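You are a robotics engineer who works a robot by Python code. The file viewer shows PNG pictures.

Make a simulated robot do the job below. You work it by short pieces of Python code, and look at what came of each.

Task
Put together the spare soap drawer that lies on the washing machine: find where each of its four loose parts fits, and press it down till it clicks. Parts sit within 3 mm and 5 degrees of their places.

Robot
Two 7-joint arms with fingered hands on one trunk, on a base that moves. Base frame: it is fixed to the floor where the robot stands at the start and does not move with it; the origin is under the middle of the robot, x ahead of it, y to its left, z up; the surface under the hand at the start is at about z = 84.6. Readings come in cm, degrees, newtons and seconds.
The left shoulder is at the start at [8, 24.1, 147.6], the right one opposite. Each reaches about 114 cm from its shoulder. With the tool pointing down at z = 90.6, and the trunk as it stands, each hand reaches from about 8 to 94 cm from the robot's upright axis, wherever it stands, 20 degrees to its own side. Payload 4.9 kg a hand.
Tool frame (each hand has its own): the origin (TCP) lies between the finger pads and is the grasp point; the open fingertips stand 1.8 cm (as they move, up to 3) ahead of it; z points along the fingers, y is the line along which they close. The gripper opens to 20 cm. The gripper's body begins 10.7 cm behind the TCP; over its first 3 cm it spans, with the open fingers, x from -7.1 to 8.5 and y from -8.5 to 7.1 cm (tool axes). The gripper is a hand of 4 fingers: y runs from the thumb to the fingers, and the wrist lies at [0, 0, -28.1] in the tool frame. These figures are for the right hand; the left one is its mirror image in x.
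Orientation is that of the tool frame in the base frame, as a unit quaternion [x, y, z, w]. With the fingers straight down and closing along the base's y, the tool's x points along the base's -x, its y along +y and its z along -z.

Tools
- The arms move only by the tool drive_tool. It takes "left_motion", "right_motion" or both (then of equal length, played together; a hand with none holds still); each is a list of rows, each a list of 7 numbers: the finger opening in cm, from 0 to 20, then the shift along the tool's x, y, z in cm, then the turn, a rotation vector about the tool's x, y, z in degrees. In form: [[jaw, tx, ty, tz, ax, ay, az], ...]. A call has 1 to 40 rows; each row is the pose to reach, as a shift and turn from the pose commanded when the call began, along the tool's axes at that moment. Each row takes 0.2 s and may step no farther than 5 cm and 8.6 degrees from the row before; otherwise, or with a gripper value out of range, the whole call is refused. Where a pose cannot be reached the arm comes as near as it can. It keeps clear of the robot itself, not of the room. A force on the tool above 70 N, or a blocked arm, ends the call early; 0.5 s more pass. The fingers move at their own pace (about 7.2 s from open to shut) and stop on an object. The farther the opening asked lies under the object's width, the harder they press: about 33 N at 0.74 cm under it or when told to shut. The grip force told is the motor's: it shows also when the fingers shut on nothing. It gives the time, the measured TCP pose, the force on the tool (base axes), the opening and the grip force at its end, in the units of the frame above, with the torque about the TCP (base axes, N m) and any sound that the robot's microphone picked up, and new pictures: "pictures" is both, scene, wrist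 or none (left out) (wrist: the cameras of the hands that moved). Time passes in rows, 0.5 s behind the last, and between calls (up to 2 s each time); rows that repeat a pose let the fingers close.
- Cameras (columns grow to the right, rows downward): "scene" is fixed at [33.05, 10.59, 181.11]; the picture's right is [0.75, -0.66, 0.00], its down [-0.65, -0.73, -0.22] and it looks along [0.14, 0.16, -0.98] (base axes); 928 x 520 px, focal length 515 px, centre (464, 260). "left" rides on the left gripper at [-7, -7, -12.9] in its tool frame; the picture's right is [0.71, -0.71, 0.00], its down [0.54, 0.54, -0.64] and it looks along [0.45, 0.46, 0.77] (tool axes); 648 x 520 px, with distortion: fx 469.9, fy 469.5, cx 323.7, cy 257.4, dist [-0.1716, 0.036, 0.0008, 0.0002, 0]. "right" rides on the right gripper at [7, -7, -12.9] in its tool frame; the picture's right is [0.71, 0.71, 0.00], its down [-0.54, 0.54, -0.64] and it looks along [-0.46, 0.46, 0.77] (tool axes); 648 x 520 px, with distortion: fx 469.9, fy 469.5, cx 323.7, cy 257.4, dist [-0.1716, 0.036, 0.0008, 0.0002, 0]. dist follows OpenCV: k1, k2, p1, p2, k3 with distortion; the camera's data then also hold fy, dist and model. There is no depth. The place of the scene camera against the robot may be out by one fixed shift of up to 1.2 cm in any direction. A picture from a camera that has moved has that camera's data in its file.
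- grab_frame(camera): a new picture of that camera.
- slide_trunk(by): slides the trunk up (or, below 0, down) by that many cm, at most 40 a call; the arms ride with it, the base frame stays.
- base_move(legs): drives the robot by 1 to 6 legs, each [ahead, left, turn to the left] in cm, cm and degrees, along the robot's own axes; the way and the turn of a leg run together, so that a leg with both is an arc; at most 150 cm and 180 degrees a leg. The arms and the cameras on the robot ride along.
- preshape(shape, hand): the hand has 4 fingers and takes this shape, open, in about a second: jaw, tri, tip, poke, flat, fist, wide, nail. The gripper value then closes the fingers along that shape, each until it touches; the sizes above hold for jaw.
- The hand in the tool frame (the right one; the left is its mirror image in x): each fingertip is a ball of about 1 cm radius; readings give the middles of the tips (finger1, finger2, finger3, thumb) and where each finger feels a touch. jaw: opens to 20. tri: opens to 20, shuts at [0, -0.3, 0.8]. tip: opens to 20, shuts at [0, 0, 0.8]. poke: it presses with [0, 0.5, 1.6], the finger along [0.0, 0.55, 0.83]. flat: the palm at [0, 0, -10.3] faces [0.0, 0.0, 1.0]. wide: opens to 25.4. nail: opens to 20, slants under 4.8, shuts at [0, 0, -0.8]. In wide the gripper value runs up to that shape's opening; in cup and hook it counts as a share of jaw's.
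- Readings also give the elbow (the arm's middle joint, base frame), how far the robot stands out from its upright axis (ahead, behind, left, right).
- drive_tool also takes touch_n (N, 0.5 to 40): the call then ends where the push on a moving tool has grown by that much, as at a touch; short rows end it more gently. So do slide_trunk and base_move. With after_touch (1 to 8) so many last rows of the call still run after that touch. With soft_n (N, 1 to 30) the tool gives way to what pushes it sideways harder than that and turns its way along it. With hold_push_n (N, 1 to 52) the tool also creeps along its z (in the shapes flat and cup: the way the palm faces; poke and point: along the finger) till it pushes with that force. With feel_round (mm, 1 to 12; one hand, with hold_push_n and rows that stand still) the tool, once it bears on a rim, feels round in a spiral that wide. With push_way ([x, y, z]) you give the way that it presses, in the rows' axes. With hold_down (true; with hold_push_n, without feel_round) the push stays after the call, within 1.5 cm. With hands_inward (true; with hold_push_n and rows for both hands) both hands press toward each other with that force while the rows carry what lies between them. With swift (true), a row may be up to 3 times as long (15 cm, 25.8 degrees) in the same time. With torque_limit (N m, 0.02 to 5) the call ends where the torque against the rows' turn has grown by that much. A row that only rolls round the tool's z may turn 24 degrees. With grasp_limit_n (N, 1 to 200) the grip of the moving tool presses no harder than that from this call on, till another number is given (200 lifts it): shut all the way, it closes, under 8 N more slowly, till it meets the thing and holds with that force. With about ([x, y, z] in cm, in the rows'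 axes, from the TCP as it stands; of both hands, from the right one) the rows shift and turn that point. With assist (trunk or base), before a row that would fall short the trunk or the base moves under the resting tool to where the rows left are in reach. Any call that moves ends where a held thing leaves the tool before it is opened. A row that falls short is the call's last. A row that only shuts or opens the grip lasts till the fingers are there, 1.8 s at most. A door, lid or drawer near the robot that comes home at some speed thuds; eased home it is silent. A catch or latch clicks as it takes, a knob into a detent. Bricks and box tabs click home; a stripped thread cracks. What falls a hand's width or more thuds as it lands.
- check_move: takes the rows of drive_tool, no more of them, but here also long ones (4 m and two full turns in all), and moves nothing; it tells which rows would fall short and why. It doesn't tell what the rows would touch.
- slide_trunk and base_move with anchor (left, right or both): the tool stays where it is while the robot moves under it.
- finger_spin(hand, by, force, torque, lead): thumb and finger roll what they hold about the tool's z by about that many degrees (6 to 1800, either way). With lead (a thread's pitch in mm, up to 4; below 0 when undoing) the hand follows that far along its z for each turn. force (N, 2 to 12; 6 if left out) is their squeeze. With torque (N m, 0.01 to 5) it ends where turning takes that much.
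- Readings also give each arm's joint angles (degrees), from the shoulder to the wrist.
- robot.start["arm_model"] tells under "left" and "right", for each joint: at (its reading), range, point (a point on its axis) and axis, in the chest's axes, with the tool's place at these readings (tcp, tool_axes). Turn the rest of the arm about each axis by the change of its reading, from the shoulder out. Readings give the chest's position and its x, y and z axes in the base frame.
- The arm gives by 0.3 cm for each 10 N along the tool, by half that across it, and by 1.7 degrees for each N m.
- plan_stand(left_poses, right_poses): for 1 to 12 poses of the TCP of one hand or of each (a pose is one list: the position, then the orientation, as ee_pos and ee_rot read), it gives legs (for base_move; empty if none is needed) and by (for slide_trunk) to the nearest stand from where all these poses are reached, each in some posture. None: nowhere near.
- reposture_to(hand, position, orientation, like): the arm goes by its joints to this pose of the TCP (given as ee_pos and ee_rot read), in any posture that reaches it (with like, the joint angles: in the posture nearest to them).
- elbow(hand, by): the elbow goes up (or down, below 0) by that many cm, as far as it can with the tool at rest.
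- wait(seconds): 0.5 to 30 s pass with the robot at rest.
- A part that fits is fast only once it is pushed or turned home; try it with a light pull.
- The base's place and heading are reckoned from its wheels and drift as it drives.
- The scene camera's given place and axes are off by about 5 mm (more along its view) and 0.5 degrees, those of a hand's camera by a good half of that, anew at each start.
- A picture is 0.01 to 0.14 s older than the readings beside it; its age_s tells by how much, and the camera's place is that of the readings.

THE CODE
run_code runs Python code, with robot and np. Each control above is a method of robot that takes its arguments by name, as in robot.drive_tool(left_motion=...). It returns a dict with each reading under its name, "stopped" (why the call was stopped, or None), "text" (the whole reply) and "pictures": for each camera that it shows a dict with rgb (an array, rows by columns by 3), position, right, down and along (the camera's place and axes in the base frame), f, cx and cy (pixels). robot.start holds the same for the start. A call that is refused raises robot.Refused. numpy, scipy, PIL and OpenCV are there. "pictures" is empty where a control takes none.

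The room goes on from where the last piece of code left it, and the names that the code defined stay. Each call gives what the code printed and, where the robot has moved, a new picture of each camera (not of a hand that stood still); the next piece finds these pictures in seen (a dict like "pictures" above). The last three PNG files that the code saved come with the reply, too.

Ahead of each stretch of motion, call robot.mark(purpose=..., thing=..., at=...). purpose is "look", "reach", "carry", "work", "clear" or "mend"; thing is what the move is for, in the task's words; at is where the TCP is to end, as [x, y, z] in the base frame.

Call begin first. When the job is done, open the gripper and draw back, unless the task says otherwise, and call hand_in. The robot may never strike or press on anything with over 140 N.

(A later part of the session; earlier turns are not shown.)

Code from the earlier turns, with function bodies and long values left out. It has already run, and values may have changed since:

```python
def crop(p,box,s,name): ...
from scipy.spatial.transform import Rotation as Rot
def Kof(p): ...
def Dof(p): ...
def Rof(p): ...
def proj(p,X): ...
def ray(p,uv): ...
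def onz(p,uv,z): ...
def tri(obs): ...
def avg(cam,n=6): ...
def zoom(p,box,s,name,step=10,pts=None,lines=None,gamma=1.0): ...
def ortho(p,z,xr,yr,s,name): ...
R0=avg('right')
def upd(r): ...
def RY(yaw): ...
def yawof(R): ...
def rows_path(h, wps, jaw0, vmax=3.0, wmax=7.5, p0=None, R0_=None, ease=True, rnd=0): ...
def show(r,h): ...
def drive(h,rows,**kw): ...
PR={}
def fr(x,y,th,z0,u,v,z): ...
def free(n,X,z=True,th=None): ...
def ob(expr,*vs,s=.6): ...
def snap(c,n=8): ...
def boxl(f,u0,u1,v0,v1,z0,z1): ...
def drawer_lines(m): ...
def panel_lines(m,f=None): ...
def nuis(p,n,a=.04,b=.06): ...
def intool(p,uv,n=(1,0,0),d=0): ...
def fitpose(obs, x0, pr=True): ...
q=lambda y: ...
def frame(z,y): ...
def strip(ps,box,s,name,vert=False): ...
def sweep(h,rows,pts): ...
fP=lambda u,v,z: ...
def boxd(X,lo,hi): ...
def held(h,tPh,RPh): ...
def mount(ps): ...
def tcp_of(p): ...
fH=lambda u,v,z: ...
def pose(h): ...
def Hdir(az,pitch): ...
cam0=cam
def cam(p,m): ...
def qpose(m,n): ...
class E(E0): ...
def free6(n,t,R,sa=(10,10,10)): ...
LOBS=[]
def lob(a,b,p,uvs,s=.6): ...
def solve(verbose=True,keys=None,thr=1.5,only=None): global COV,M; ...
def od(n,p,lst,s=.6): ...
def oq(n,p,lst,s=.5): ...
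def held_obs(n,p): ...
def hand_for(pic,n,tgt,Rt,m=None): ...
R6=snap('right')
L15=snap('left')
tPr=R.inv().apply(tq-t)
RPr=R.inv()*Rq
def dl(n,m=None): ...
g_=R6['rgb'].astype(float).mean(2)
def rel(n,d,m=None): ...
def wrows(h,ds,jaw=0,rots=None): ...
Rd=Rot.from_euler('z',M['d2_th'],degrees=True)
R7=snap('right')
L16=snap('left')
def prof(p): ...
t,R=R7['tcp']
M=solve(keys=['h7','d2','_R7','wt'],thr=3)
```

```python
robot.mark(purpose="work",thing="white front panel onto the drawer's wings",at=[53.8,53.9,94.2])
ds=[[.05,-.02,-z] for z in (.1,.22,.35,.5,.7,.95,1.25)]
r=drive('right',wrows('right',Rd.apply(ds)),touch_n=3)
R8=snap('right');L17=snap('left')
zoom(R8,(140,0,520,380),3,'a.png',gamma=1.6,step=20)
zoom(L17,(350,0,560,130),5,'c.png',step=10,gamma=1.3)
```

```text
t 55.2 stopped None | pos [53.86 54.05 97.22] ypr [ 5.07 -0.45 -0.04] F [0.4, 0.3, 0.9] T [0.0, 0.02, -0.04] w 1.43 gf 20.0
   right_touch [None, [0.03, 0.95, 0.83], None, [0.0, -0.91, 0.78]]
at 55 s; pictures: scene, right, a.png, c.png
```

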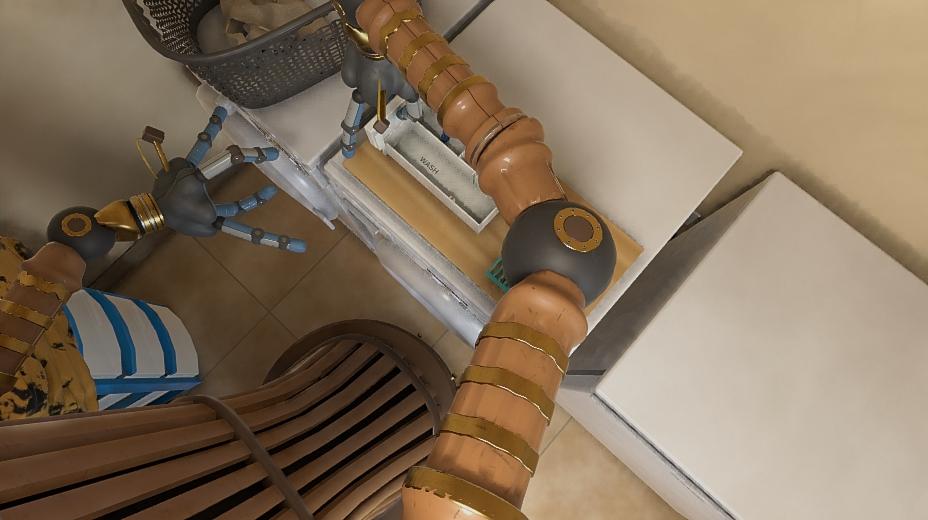

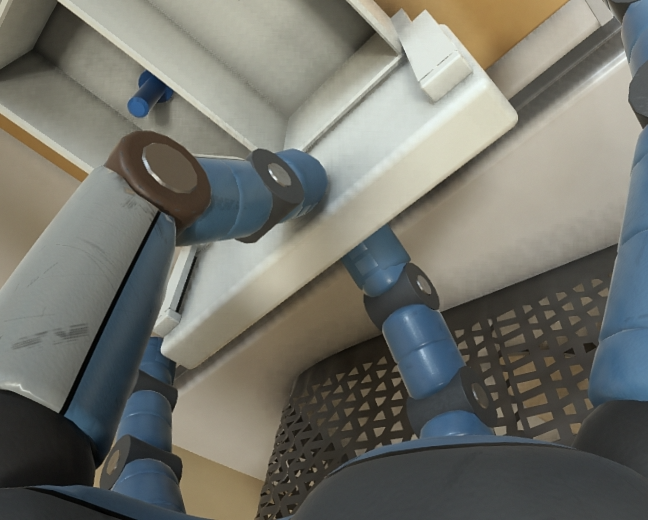

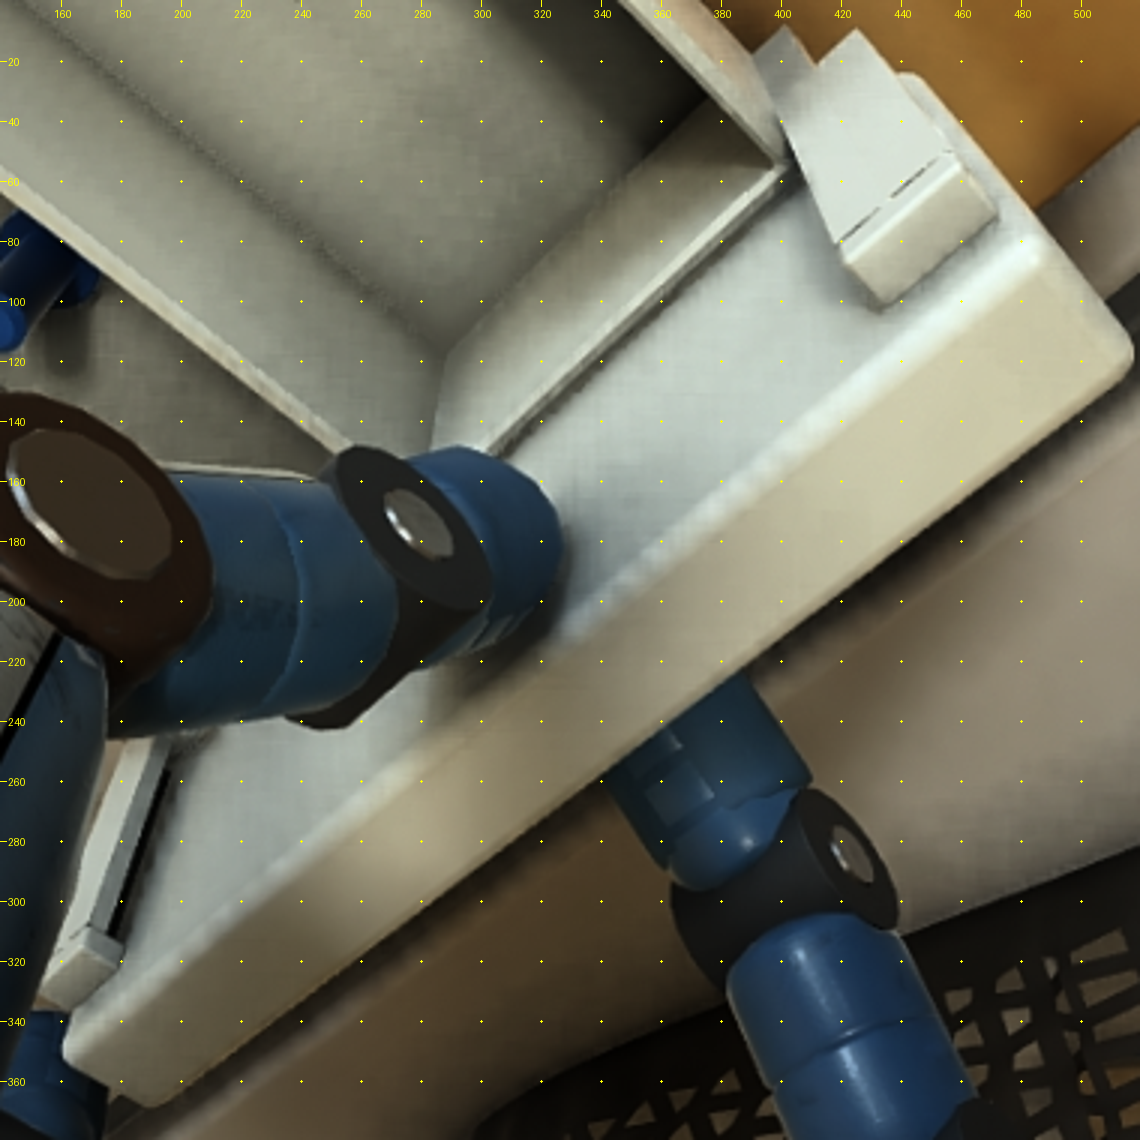

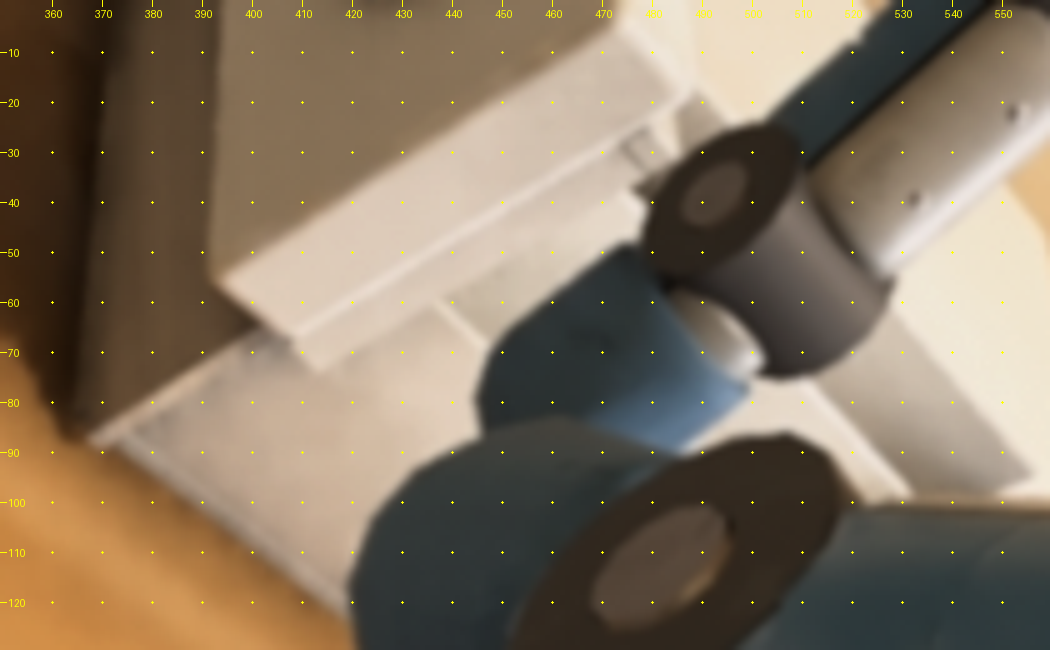

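```python
ds=[[0,0,-z] for z in (.4,.9,1.4,1.9,2.35,2.7,2.9,3.05)]
r=drive('right',wrows('right',ds),touch_n=4)
if not r['stopped']:
    r=drive('right',[[3,0,0,0,0,0,0]]+wrows('right',Rd.apply([[.4,0,.9],[.9,0,2],[1.2,0,2.6]]),3))
    print(r['text'].split('\n')[-1])
R9=snap('right');L18=snap('left')
zoom(L18,(330,0,540,130),5,'c.png',step=10,gamma=1.3)
```

```text
t 57.9 stopped None | pos [54.05 54.05 94.26] ypr [ 5.01 -0.39  0.01] F [-0.1, -0.9, -0.1] T [-0.01, 0.02, 0.0] w 1.43 gf 20.0
   right_touch [None, [0.04, 0.92, 0.78], None, [0.01, -0.82, 0.84]]
t 60.0 stopped None | pos [55.05 54.23 96.87] ypr [ 5.1  -0.42  0.12] F [-0.1, 0.2, -0.7] T [0.0, -0.02, 0.01] w 3.04 gf 0.1
chest axes: [[1.0, 0.0007, -0.0018], [-0.0007, 1.0, -0.0019], [0.0018, 0.0019, 1.0]]
at 60 s; pictures: scene, right, c.png
```

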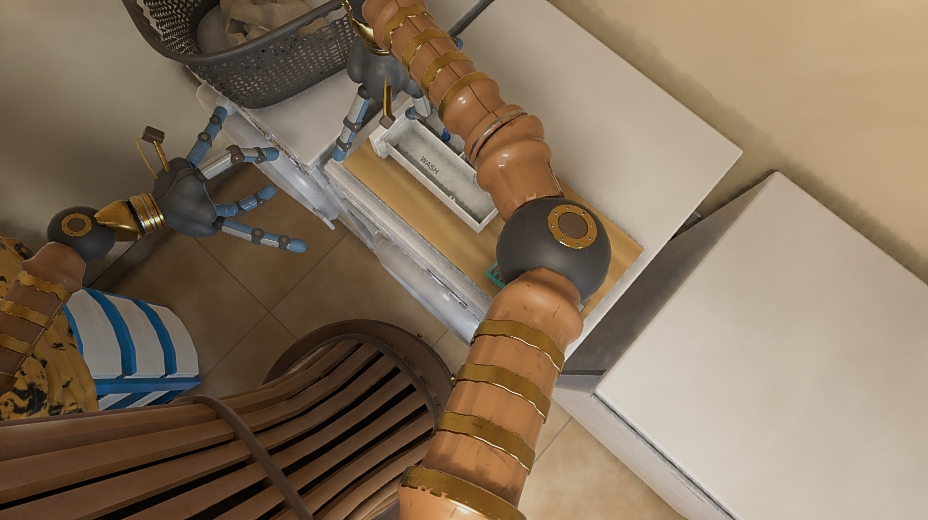

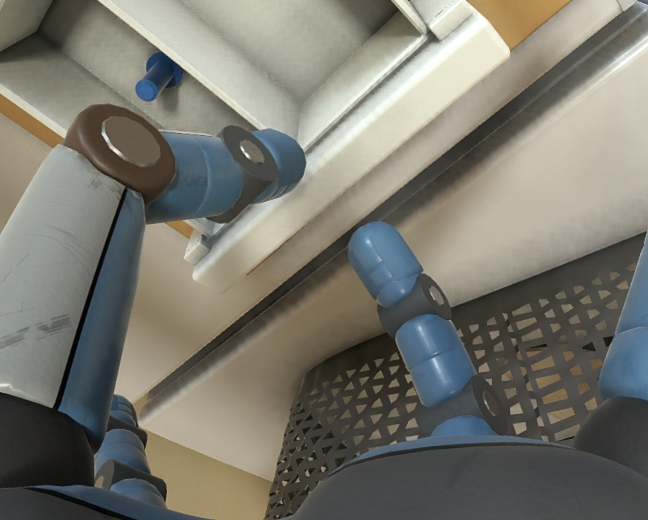

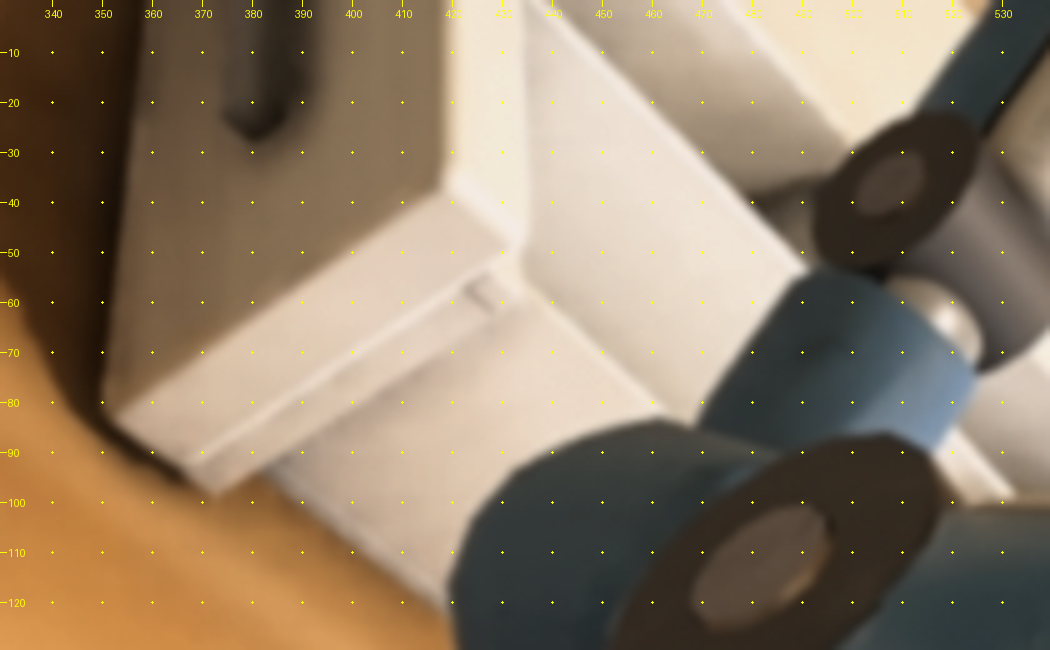

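```python
def extra(r):
    ks=set(k for k in robot.start)|{'left joints allow a turn about the tool\'s z of','right joints allow a turn about the tool\'s z of'}
    for l in r['text'].split('\n'):
        if l.split(':')[0] not in ks and not l.startswith('left_'): print('   >',l)
def show(r,h):
    p,R=pose(h)
    print('t',r.get('time_s'),'| pos',p,r.get(h+'_ee_pos'),'ypr',yawof(R),'F',r.get(h+'_contact_force'),'T',r.get(h+'_wrist_torque'),'w',r.get(h+'_grip_width'),'gf',r.get(h+'_gripper_force'));extra(r)
r=drive('right',[[0,0,0,.15*k,0,0,0] for k in range(1,6)],grasp_limit_n=10)
r=drive('right',[[0,0,0,0,0,0,0]]*7,hold_push_n=22)
print(r['right_fingertips'])
R10=snap('right');L19=snap('left')
zoom(L19,(330,0,540,130),5,'c.png',step=10,gamma=1.3)
```

```text
t 61.5 | pos [55.14 54.22 96.2 ] [55.17, 54.22, 96.17] ypr [ 5.01 -0.44  0.06] F [-0.3, 0.1, 0.5] T [-0.01, 0.01, 0.0] w 0.01 gf 3.0
t 63.2 | pos [55.18 54.29 95.85] [55.28, 54.21, 95.75] ypr [ 4.97 -0.44  0.31] F [-1.5, 0.7, 22.7] T [0.0, 0.07, 0.02] w 0.01 gf 10.5
   > right_mean force: [-1.03, 0.5, 16.71]
   > right_touch: [-, [0.16, 0.33, 1.41], -, -]
   > heard: snap
[[11.68, 0.04, 0.66], [-0.08, 0.69, 0.73], [-11.46, 0.0, 0.6], [-0.01, -0.72, 0.92]]
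at 63 s; pictures: scene, right, c.png
```

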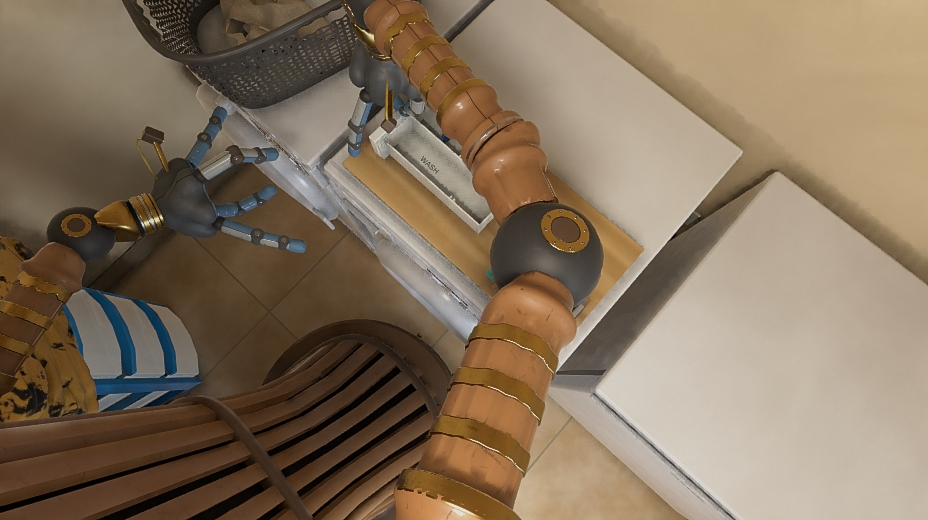

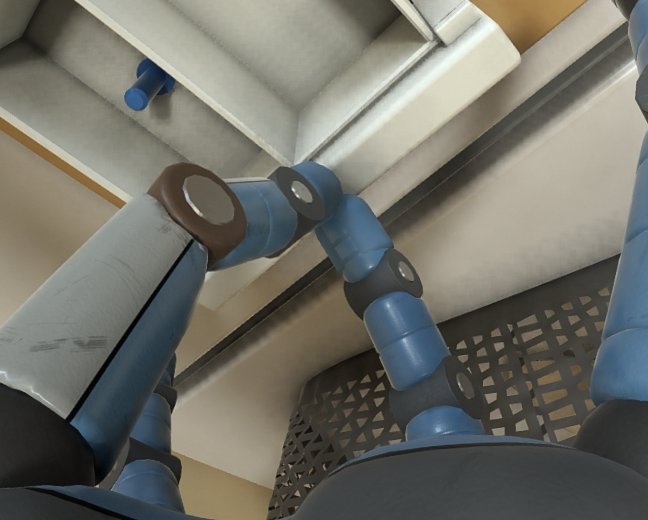

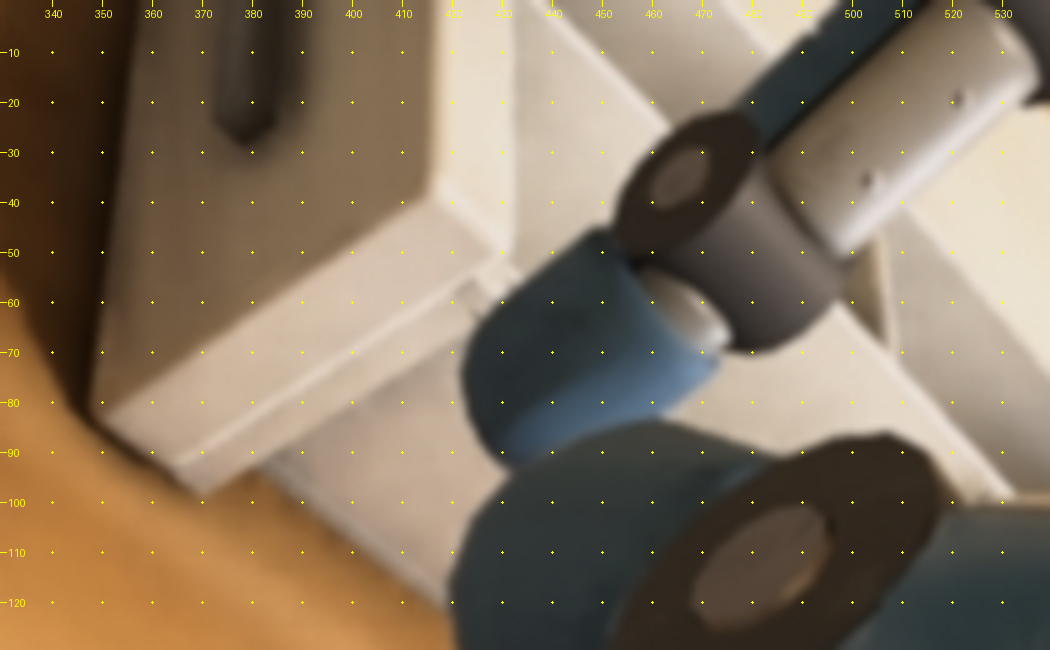

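```python
e=E(M)
fh=lambda u,v,z:e['O']('d2',-v,M['ht']+.175+u,z)
L19['nm']='L15'
zoom(cam(L19,M),(330,0,480,130),6,'a.png',step=10,gamma=1.3,lines=panel_lines(M,fh))
zoom(R9,(170,190,270,300),8,'b.png',gamma=1.5)
strip([R9,R10],(380,0,530,90),6,'c.png',vert=True)
```

```text
at 63 s; pictures: a.png, b.png, c.png
```

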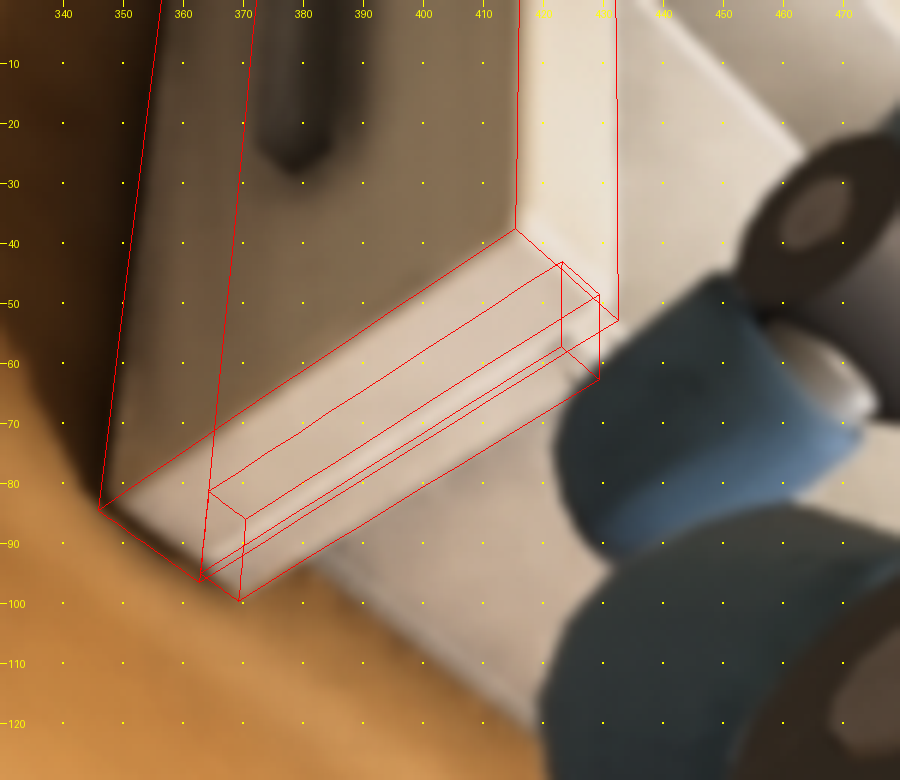

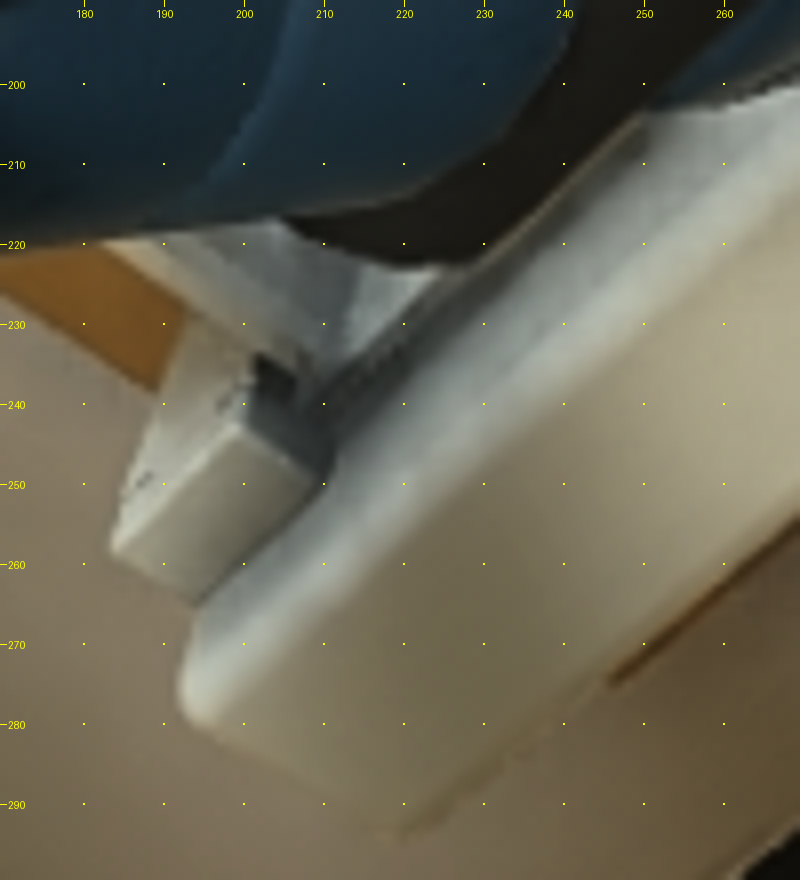

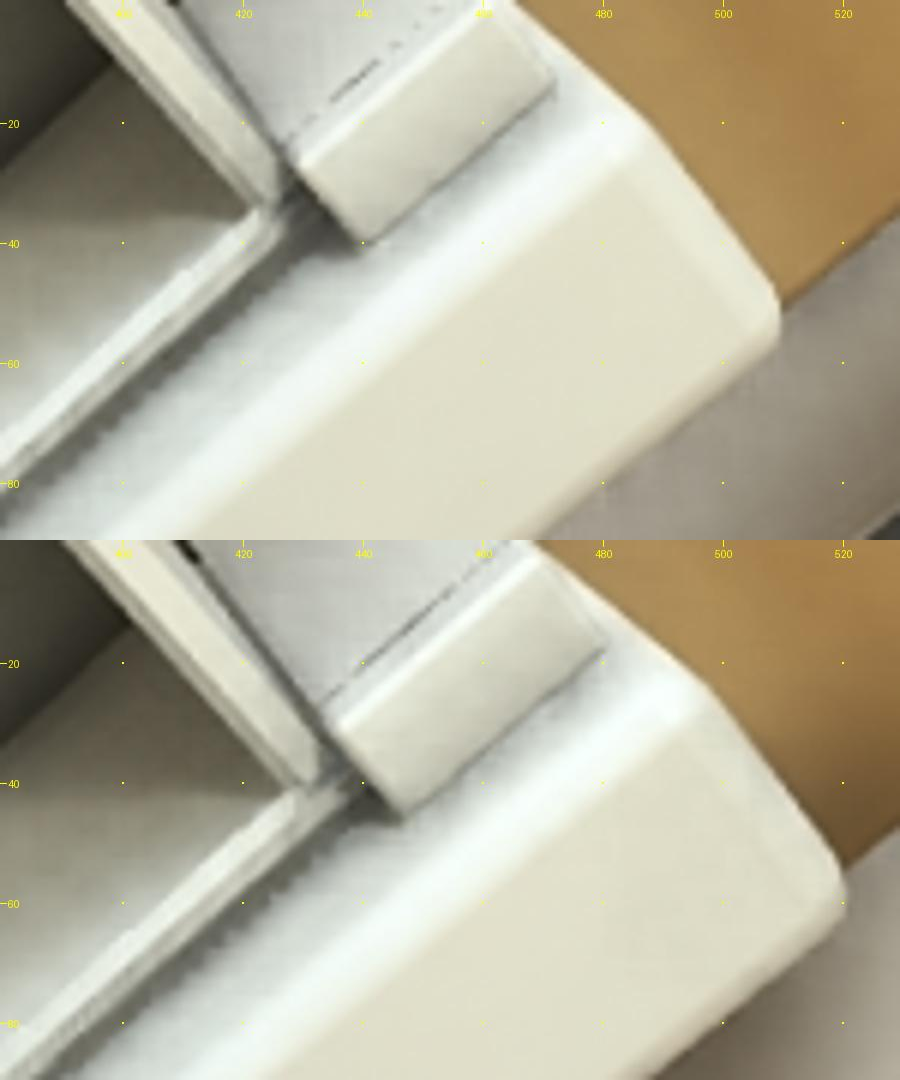

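```python
robot.mark(purpose="reach",thing="blue siphon cap",at=[65.4,15.9,90.7])
t,R=pose('right')
cp=np.array([M['cap_x'],M['cap_y'],0])
rows=rows_path('right',[(t+[0,-.3,3.5],R,0),(t+[1.5,-6,6],RY(14),1.5),(cp+[0,1,99],RY(68),4),(cp+[0,0,95.5],RY(70),4)],0,vmax=3,rnd=.7)
sw=sweep('right',rows,[[14.6,0,0],[-14.6,0,0],[0,0,2]]);print(len(rows),sw[:,:,2].min(0))
r=drive('right',rows)
print(r['right_joint angles'],r['right_elbow'])
R11=snap('right');S12=snap('scene');L20=snap('left')
```

```text
18 [95.5 95.5 93.5]
t 67.7 | pos [65.65 15.96 94.58] [65.64, 15.75, 94.56] ypr [70.22 -0.23 -0.27] F [-0.6, -0.2, 0.2] T [0.0, 0.01, -0.03] w 4.13 gf 0.0
[29.0, 72.5, -104.4, 92.9, 70.9, -77.3, -91.7] [46.97, -19.76, 133.15]
at 68 s; pictures: scene, right
```

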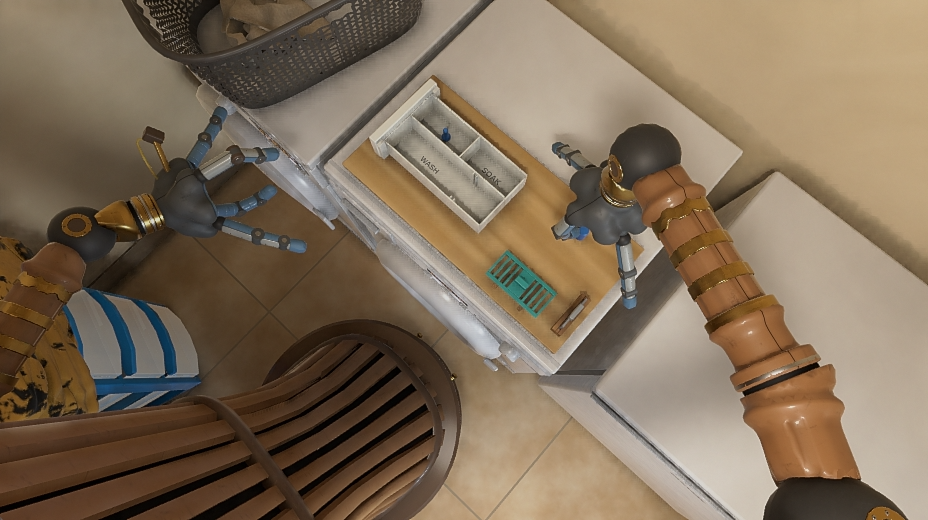

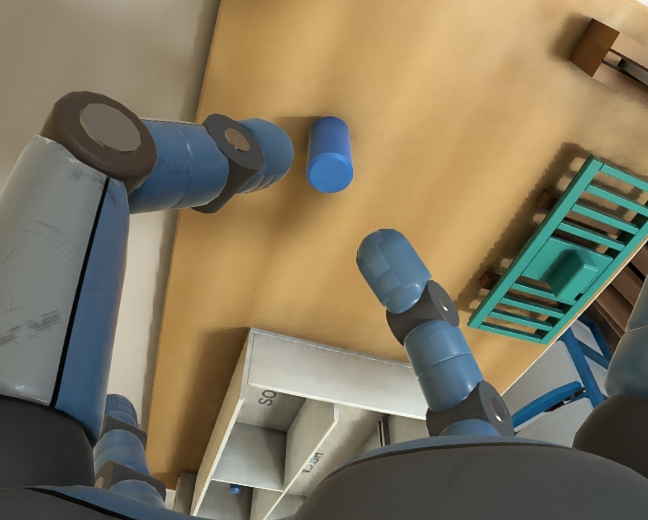

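```python
zoom(R11,(290,105,370,205),9,'a.png')
zoom(R11,(455,140,648,355),5,'b.png')
zoom(cam(S12,M),(360,65,470,170),9,'c.png',lines=panel_lines(M,fh))
```

```text
at 68 s; pictures: a.png, b.png, c.png
```

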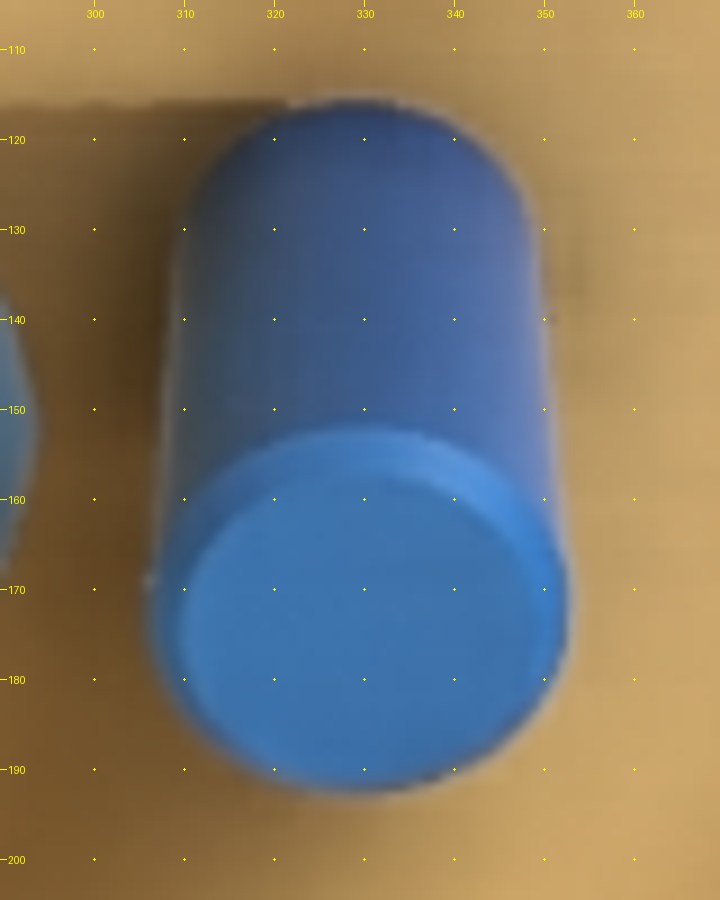

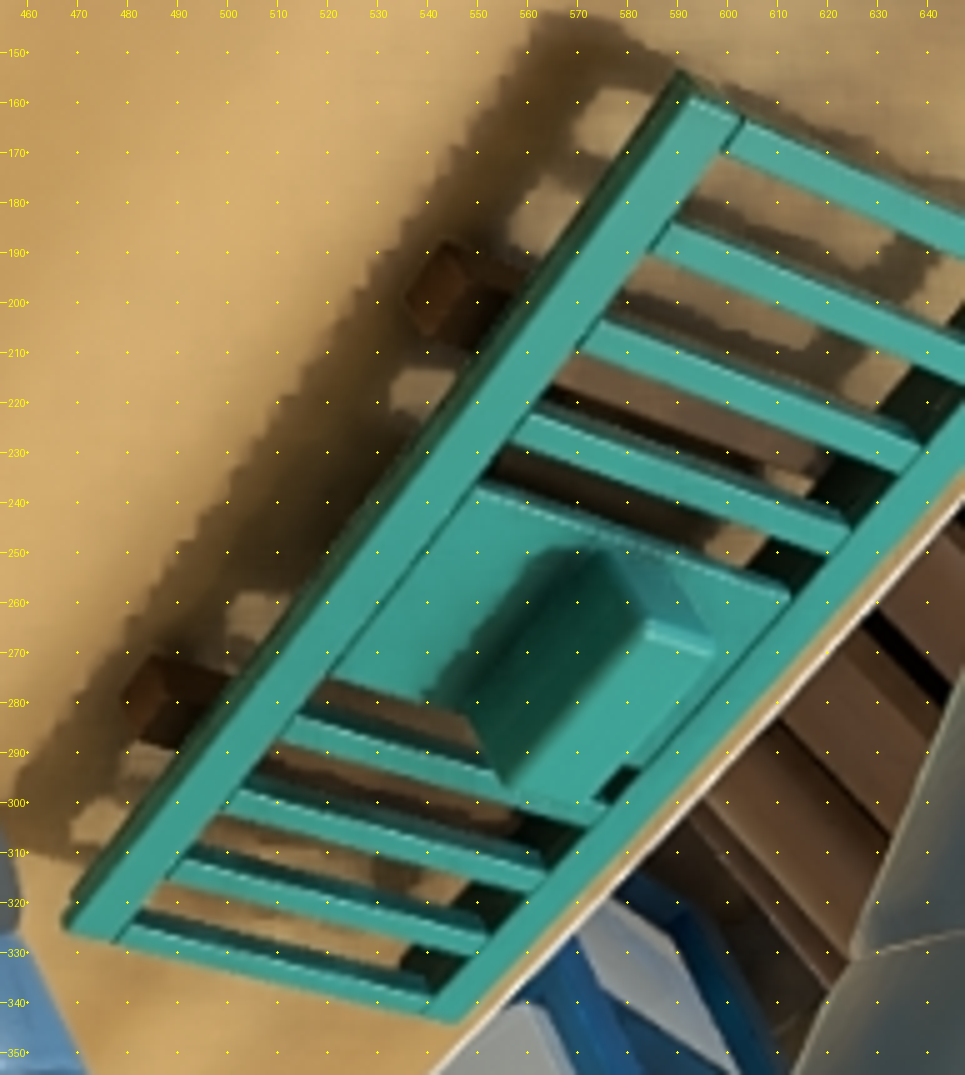

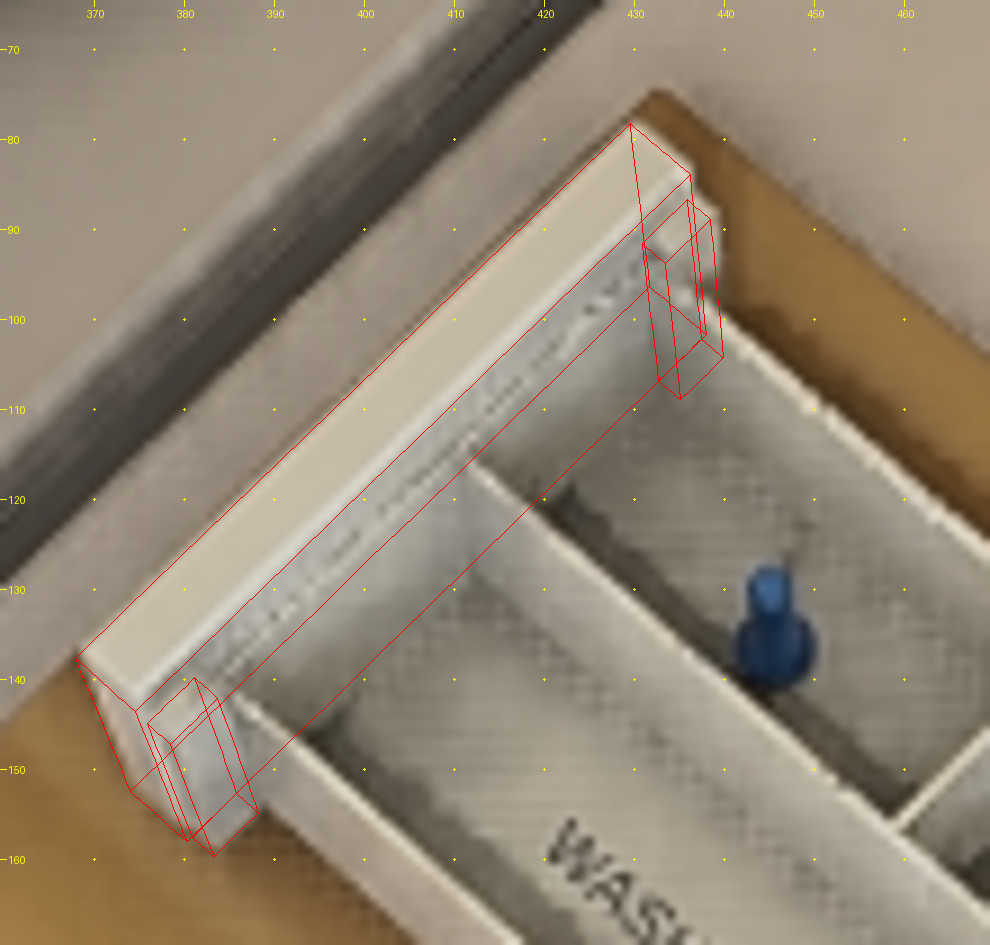

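```python
nuis(R11,'R11',.1,.1)
ob("B('cap',caph)",R11,(329.3,174.7));ob("B('cap')",R11,(329.3,133.7))
PR.update(gtw=(.55,.3),gtl=(1.25,.4))
od('grid',R11,[('gw,-gl,gz',(593,158.3)),('gw,gl,gz',(467.2,325.5)),('-gw,gl,gz',(545.5,344.8)),('gtw,-gtl,gtz',(583.7,264.5)),('-gtw,-gtl,gtz',(597.7,269.7)),('gtw,gtl,gtz',(556,297.3)),('gtw,-gtl,gz',(575,249.5))])
od('grid',R0,[('gtw,-gtl,gtz',(585,84)),('-gtw,-gtl,gtz',(594.5,76.5)),('-gtw,gtl,gtz',(609,95))],s=1)
M=solve(keys=['cap','g','right','zb','_R11'],thr=3)
def rel_tool(p,X):
    # where a world point of the model lies in the tool frame, as that picture sees it
    c=cam(p,M);q=dict(p);q.pop('nm',None);q.pop('old',None);c0_=cam0(q,M)
    Xc=Rof(c)@(np.array(X)-c['position']);Xw=c0_['position']+Rof(c0_).T@Xc;t,R=p['tcp'];return R.inv().apply(Xw-t)
e=E(M);print(rel_tool(R11,e['B']('cap',M['caph'])))
tq,Rq=qpose(M,'h7');print('panel mid at pinch depth, in tool',rel_tool(R7,tq+Rq.apply([0,0,5.1])))
t,R=R10['tcp'];zoom(cam(R10,M),(260,140,420,300),6,'a.png',pts=[t+R.apply(x) for x in ([0,0,.8],[0,.7,.8],[0,-.7,.8],[0,0,0])])
```

```text
cost 196.6 535
right_t0=0.08±0.10; right_r0=0.34±0.11; right_t1=0.15±0.10; right_r1=0.34±0.12; right_t2=0.39±0.13; right_r2=0.31±0.11; zb=87.20±0.11; cap_x=65.44±0.11; cap_y=15.89±0.10; caph=3.65±0.06; grid_x=50.80±0.11; grid_y=16.31±0.10; grid_th=6.70±0.19; gl=5.98±0.02; gw=2.97±0.02; gz=1.61±0.05; gtz=2.93±0.05; _R11t0=0.04±0.09; _R11r0=0.06±0.10; _R11t1=0.02±0.08; _R11r1=-0.04±0.10; _R11t2=0.02±0.08; _R11r2=0.06±0.10; gtw=0.48±0.02; gtl=1.21±0.02
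[0.12 0.12 3.73]
panel mid at pinch depth, in tool [-1.19  0.01  0.74]
at 68 s; pictures: a.png
```

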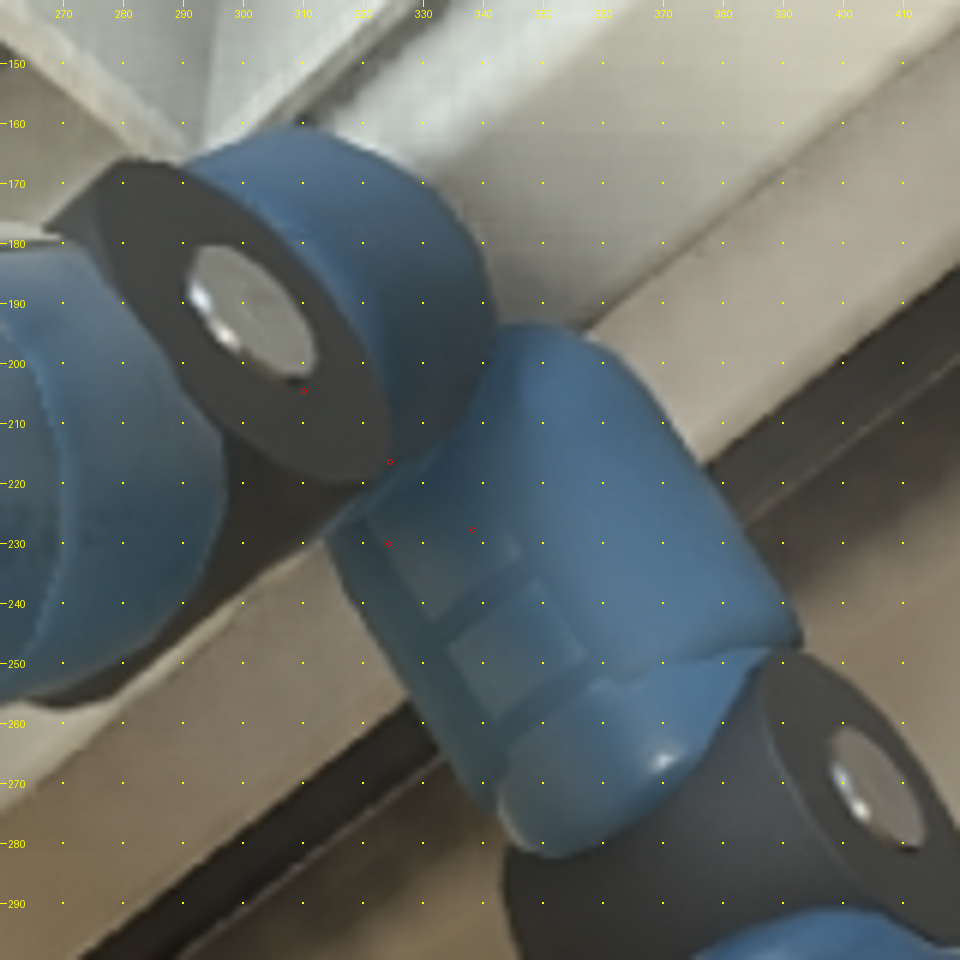

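```python
r=drive('right',[[3,.08,.09,.9,0,0,0],[3,.09,.11,2.2,0,0,0],[3,.09,.11,3.3,0,0,0],[3,.09,.11,3.85,0,0,0]])
R12=snap('right')
zoom(R12,(260,120,420,300),5,'a.png')
```

```text
t 69.0 | pos [65.41 15.89 90.65] [65.68, 15.75, 90.66] ypr [70.25 -0.21 -0.32] F [-0.3, 0.6, -0.1] T [0.02, 0.02, 0.01] w 2.91 gf 0.1
at 69 s; pictures: scene, right, a.png
```

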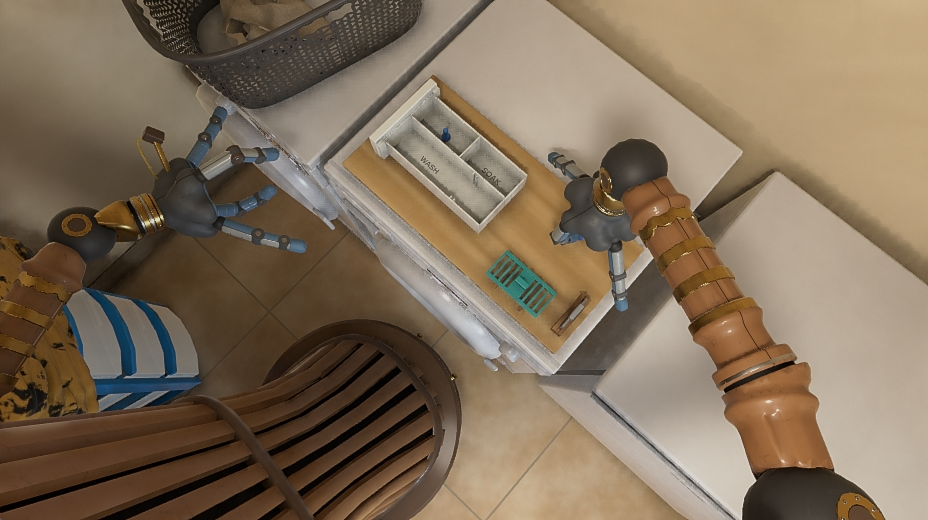

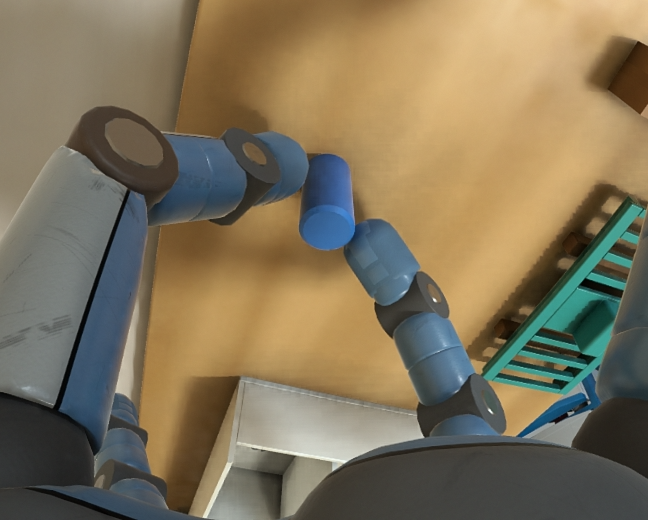

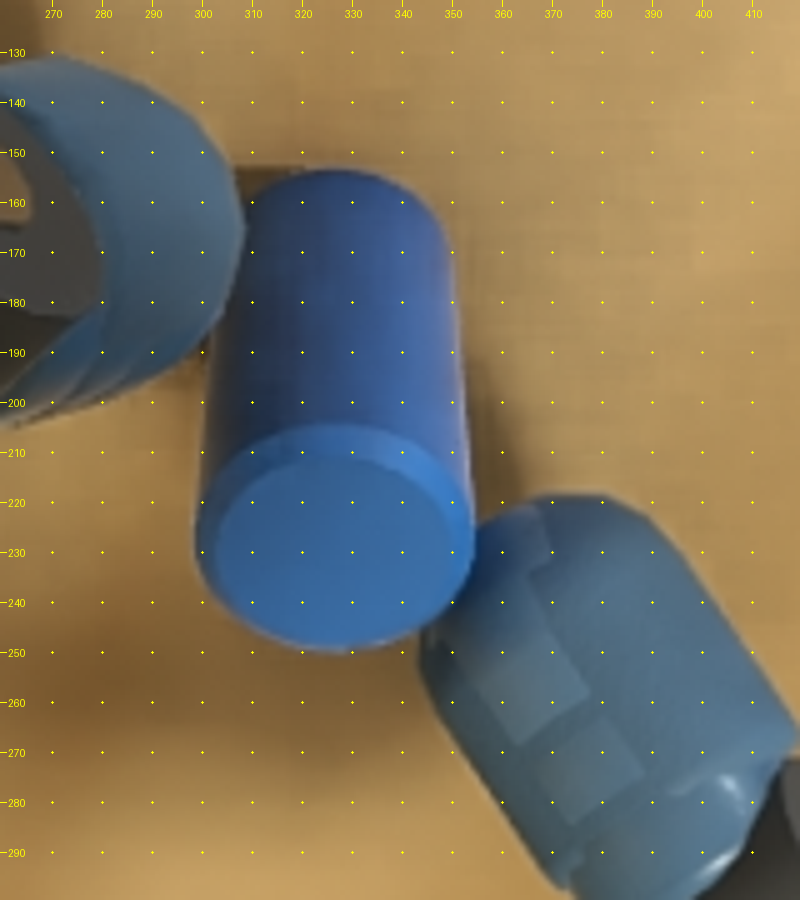

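```python
r=drive('right',[[0,0,0,0,0,0,0]]*2,grasp_limit_n=15)
print(r['right_fingertips'])
R13=snap('right')
zoom(R13,(260,120,420,300),5,'a.png')
```

```text
t 70.7 | pos [65.41 15.89 90.66] [65.68, 15.74, 90.66] ypr [70.24 -0.23 -0.31] F [-1.0, -0.2, 0.5] T [0.0, 0.01, 0.02] w 1.57 gf 14.9
   > right_mean force: [0.11, 0.33, 0.16]
   > right_touch: [-, [-0.09, 0.9, 0.71], -, [-0.09, -0.87, 0.69]]
[[12.88, 0.02, 0.05], [0.01, 1.64, 0.71], [-12.54, 0.09, 0.15], [-0.02, -1.58, 0.7]]
at 71 s; pictures: scene, right, a.png
```

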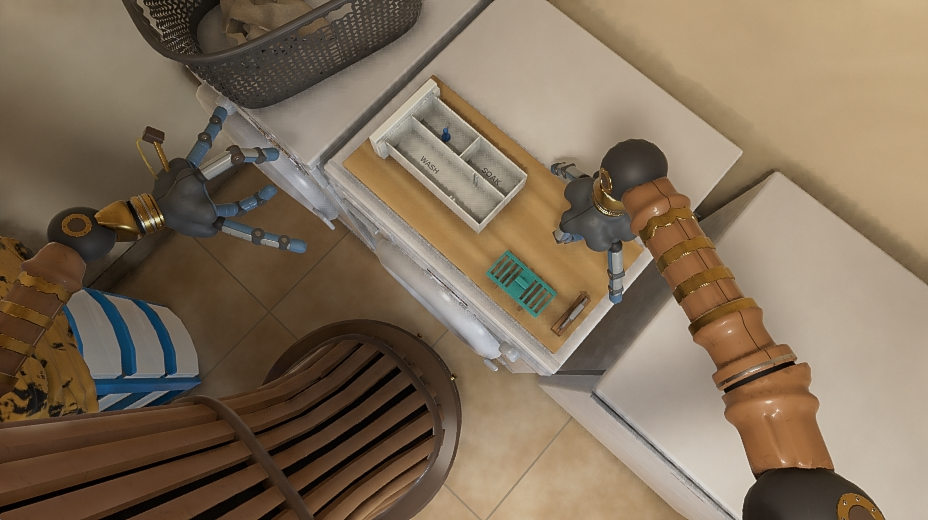

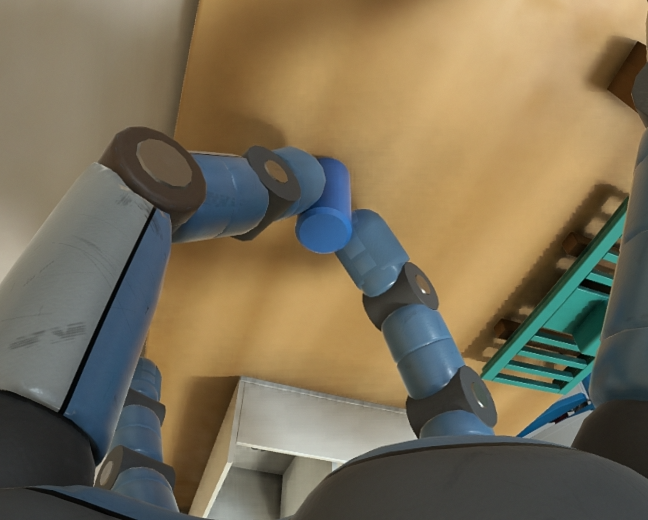

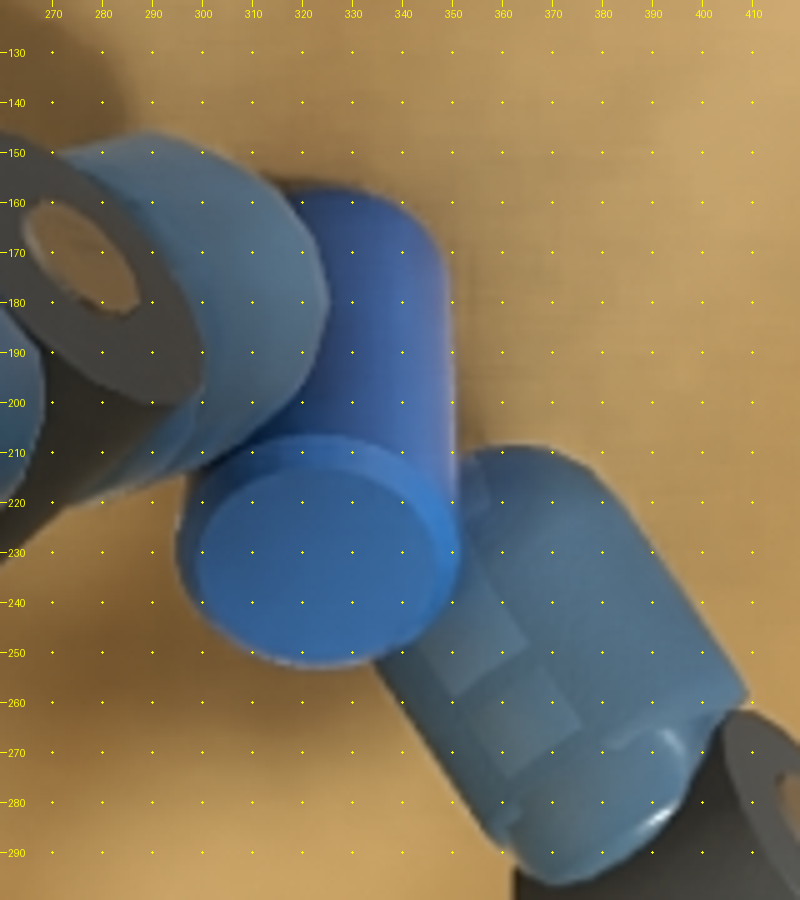

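```python
e=E(M);pp=e['O']('d2',M['up']+.1,M['vp'],M['zp']);print(pp)
robot.mark(purpose="carry",thing="blue siphon cap",at=[round(float(pp[0]),1),round(float(pp[1]),1),91.5])
t,R=pose('right')
rows=rows_path('right',[(t+[0,1,7.5],R,0),((pp[0],pp[1]-.5,99),RY(7),0),((pp[0],pp[1],95.2),RY(6),0)],0,vmax=2.5,rnd=.7)
r=drive('right',rows)
print(r['right_fingertips'],r['right_joint angles'])
R14=snap('right');L21=snap('left')
zoom(R14,(260,100,420,280),5.5,'a.png')
zoom(cam(R14,M),(60,0,620,400),2,'b.png',step=20,lines=dl('d2'))
zoom(L21,(400,0,600,120),5,'c.png')
```

```text
[59.42 47.31 90.65]
t 75.7 | pos [59.61 47.15 95.33] [59.57, 47.13, 95.2] ypr [ 5.94 -0.05 -0.15] F [-1.0, 0.5, 0.8] T [-0.02, -0.04, -0.03] w 1.56 gf 14.6
   > right_touch: [-, [-0.04, 1.11, 0.78], -, [-0.1, -0.87, 0.76]]
[[11.65, 0.0, 0.72], [0.01, 1.64, 0.71], [-11.6, 0.07, 0.69], [-0.02, -1.58, 0.7]] [-9.0, 67.3, -89.3, 69.1, 68.3, -82.7, -16.6]
at 76 s; pictures: scene, right, a.png, b.png, c.png
```

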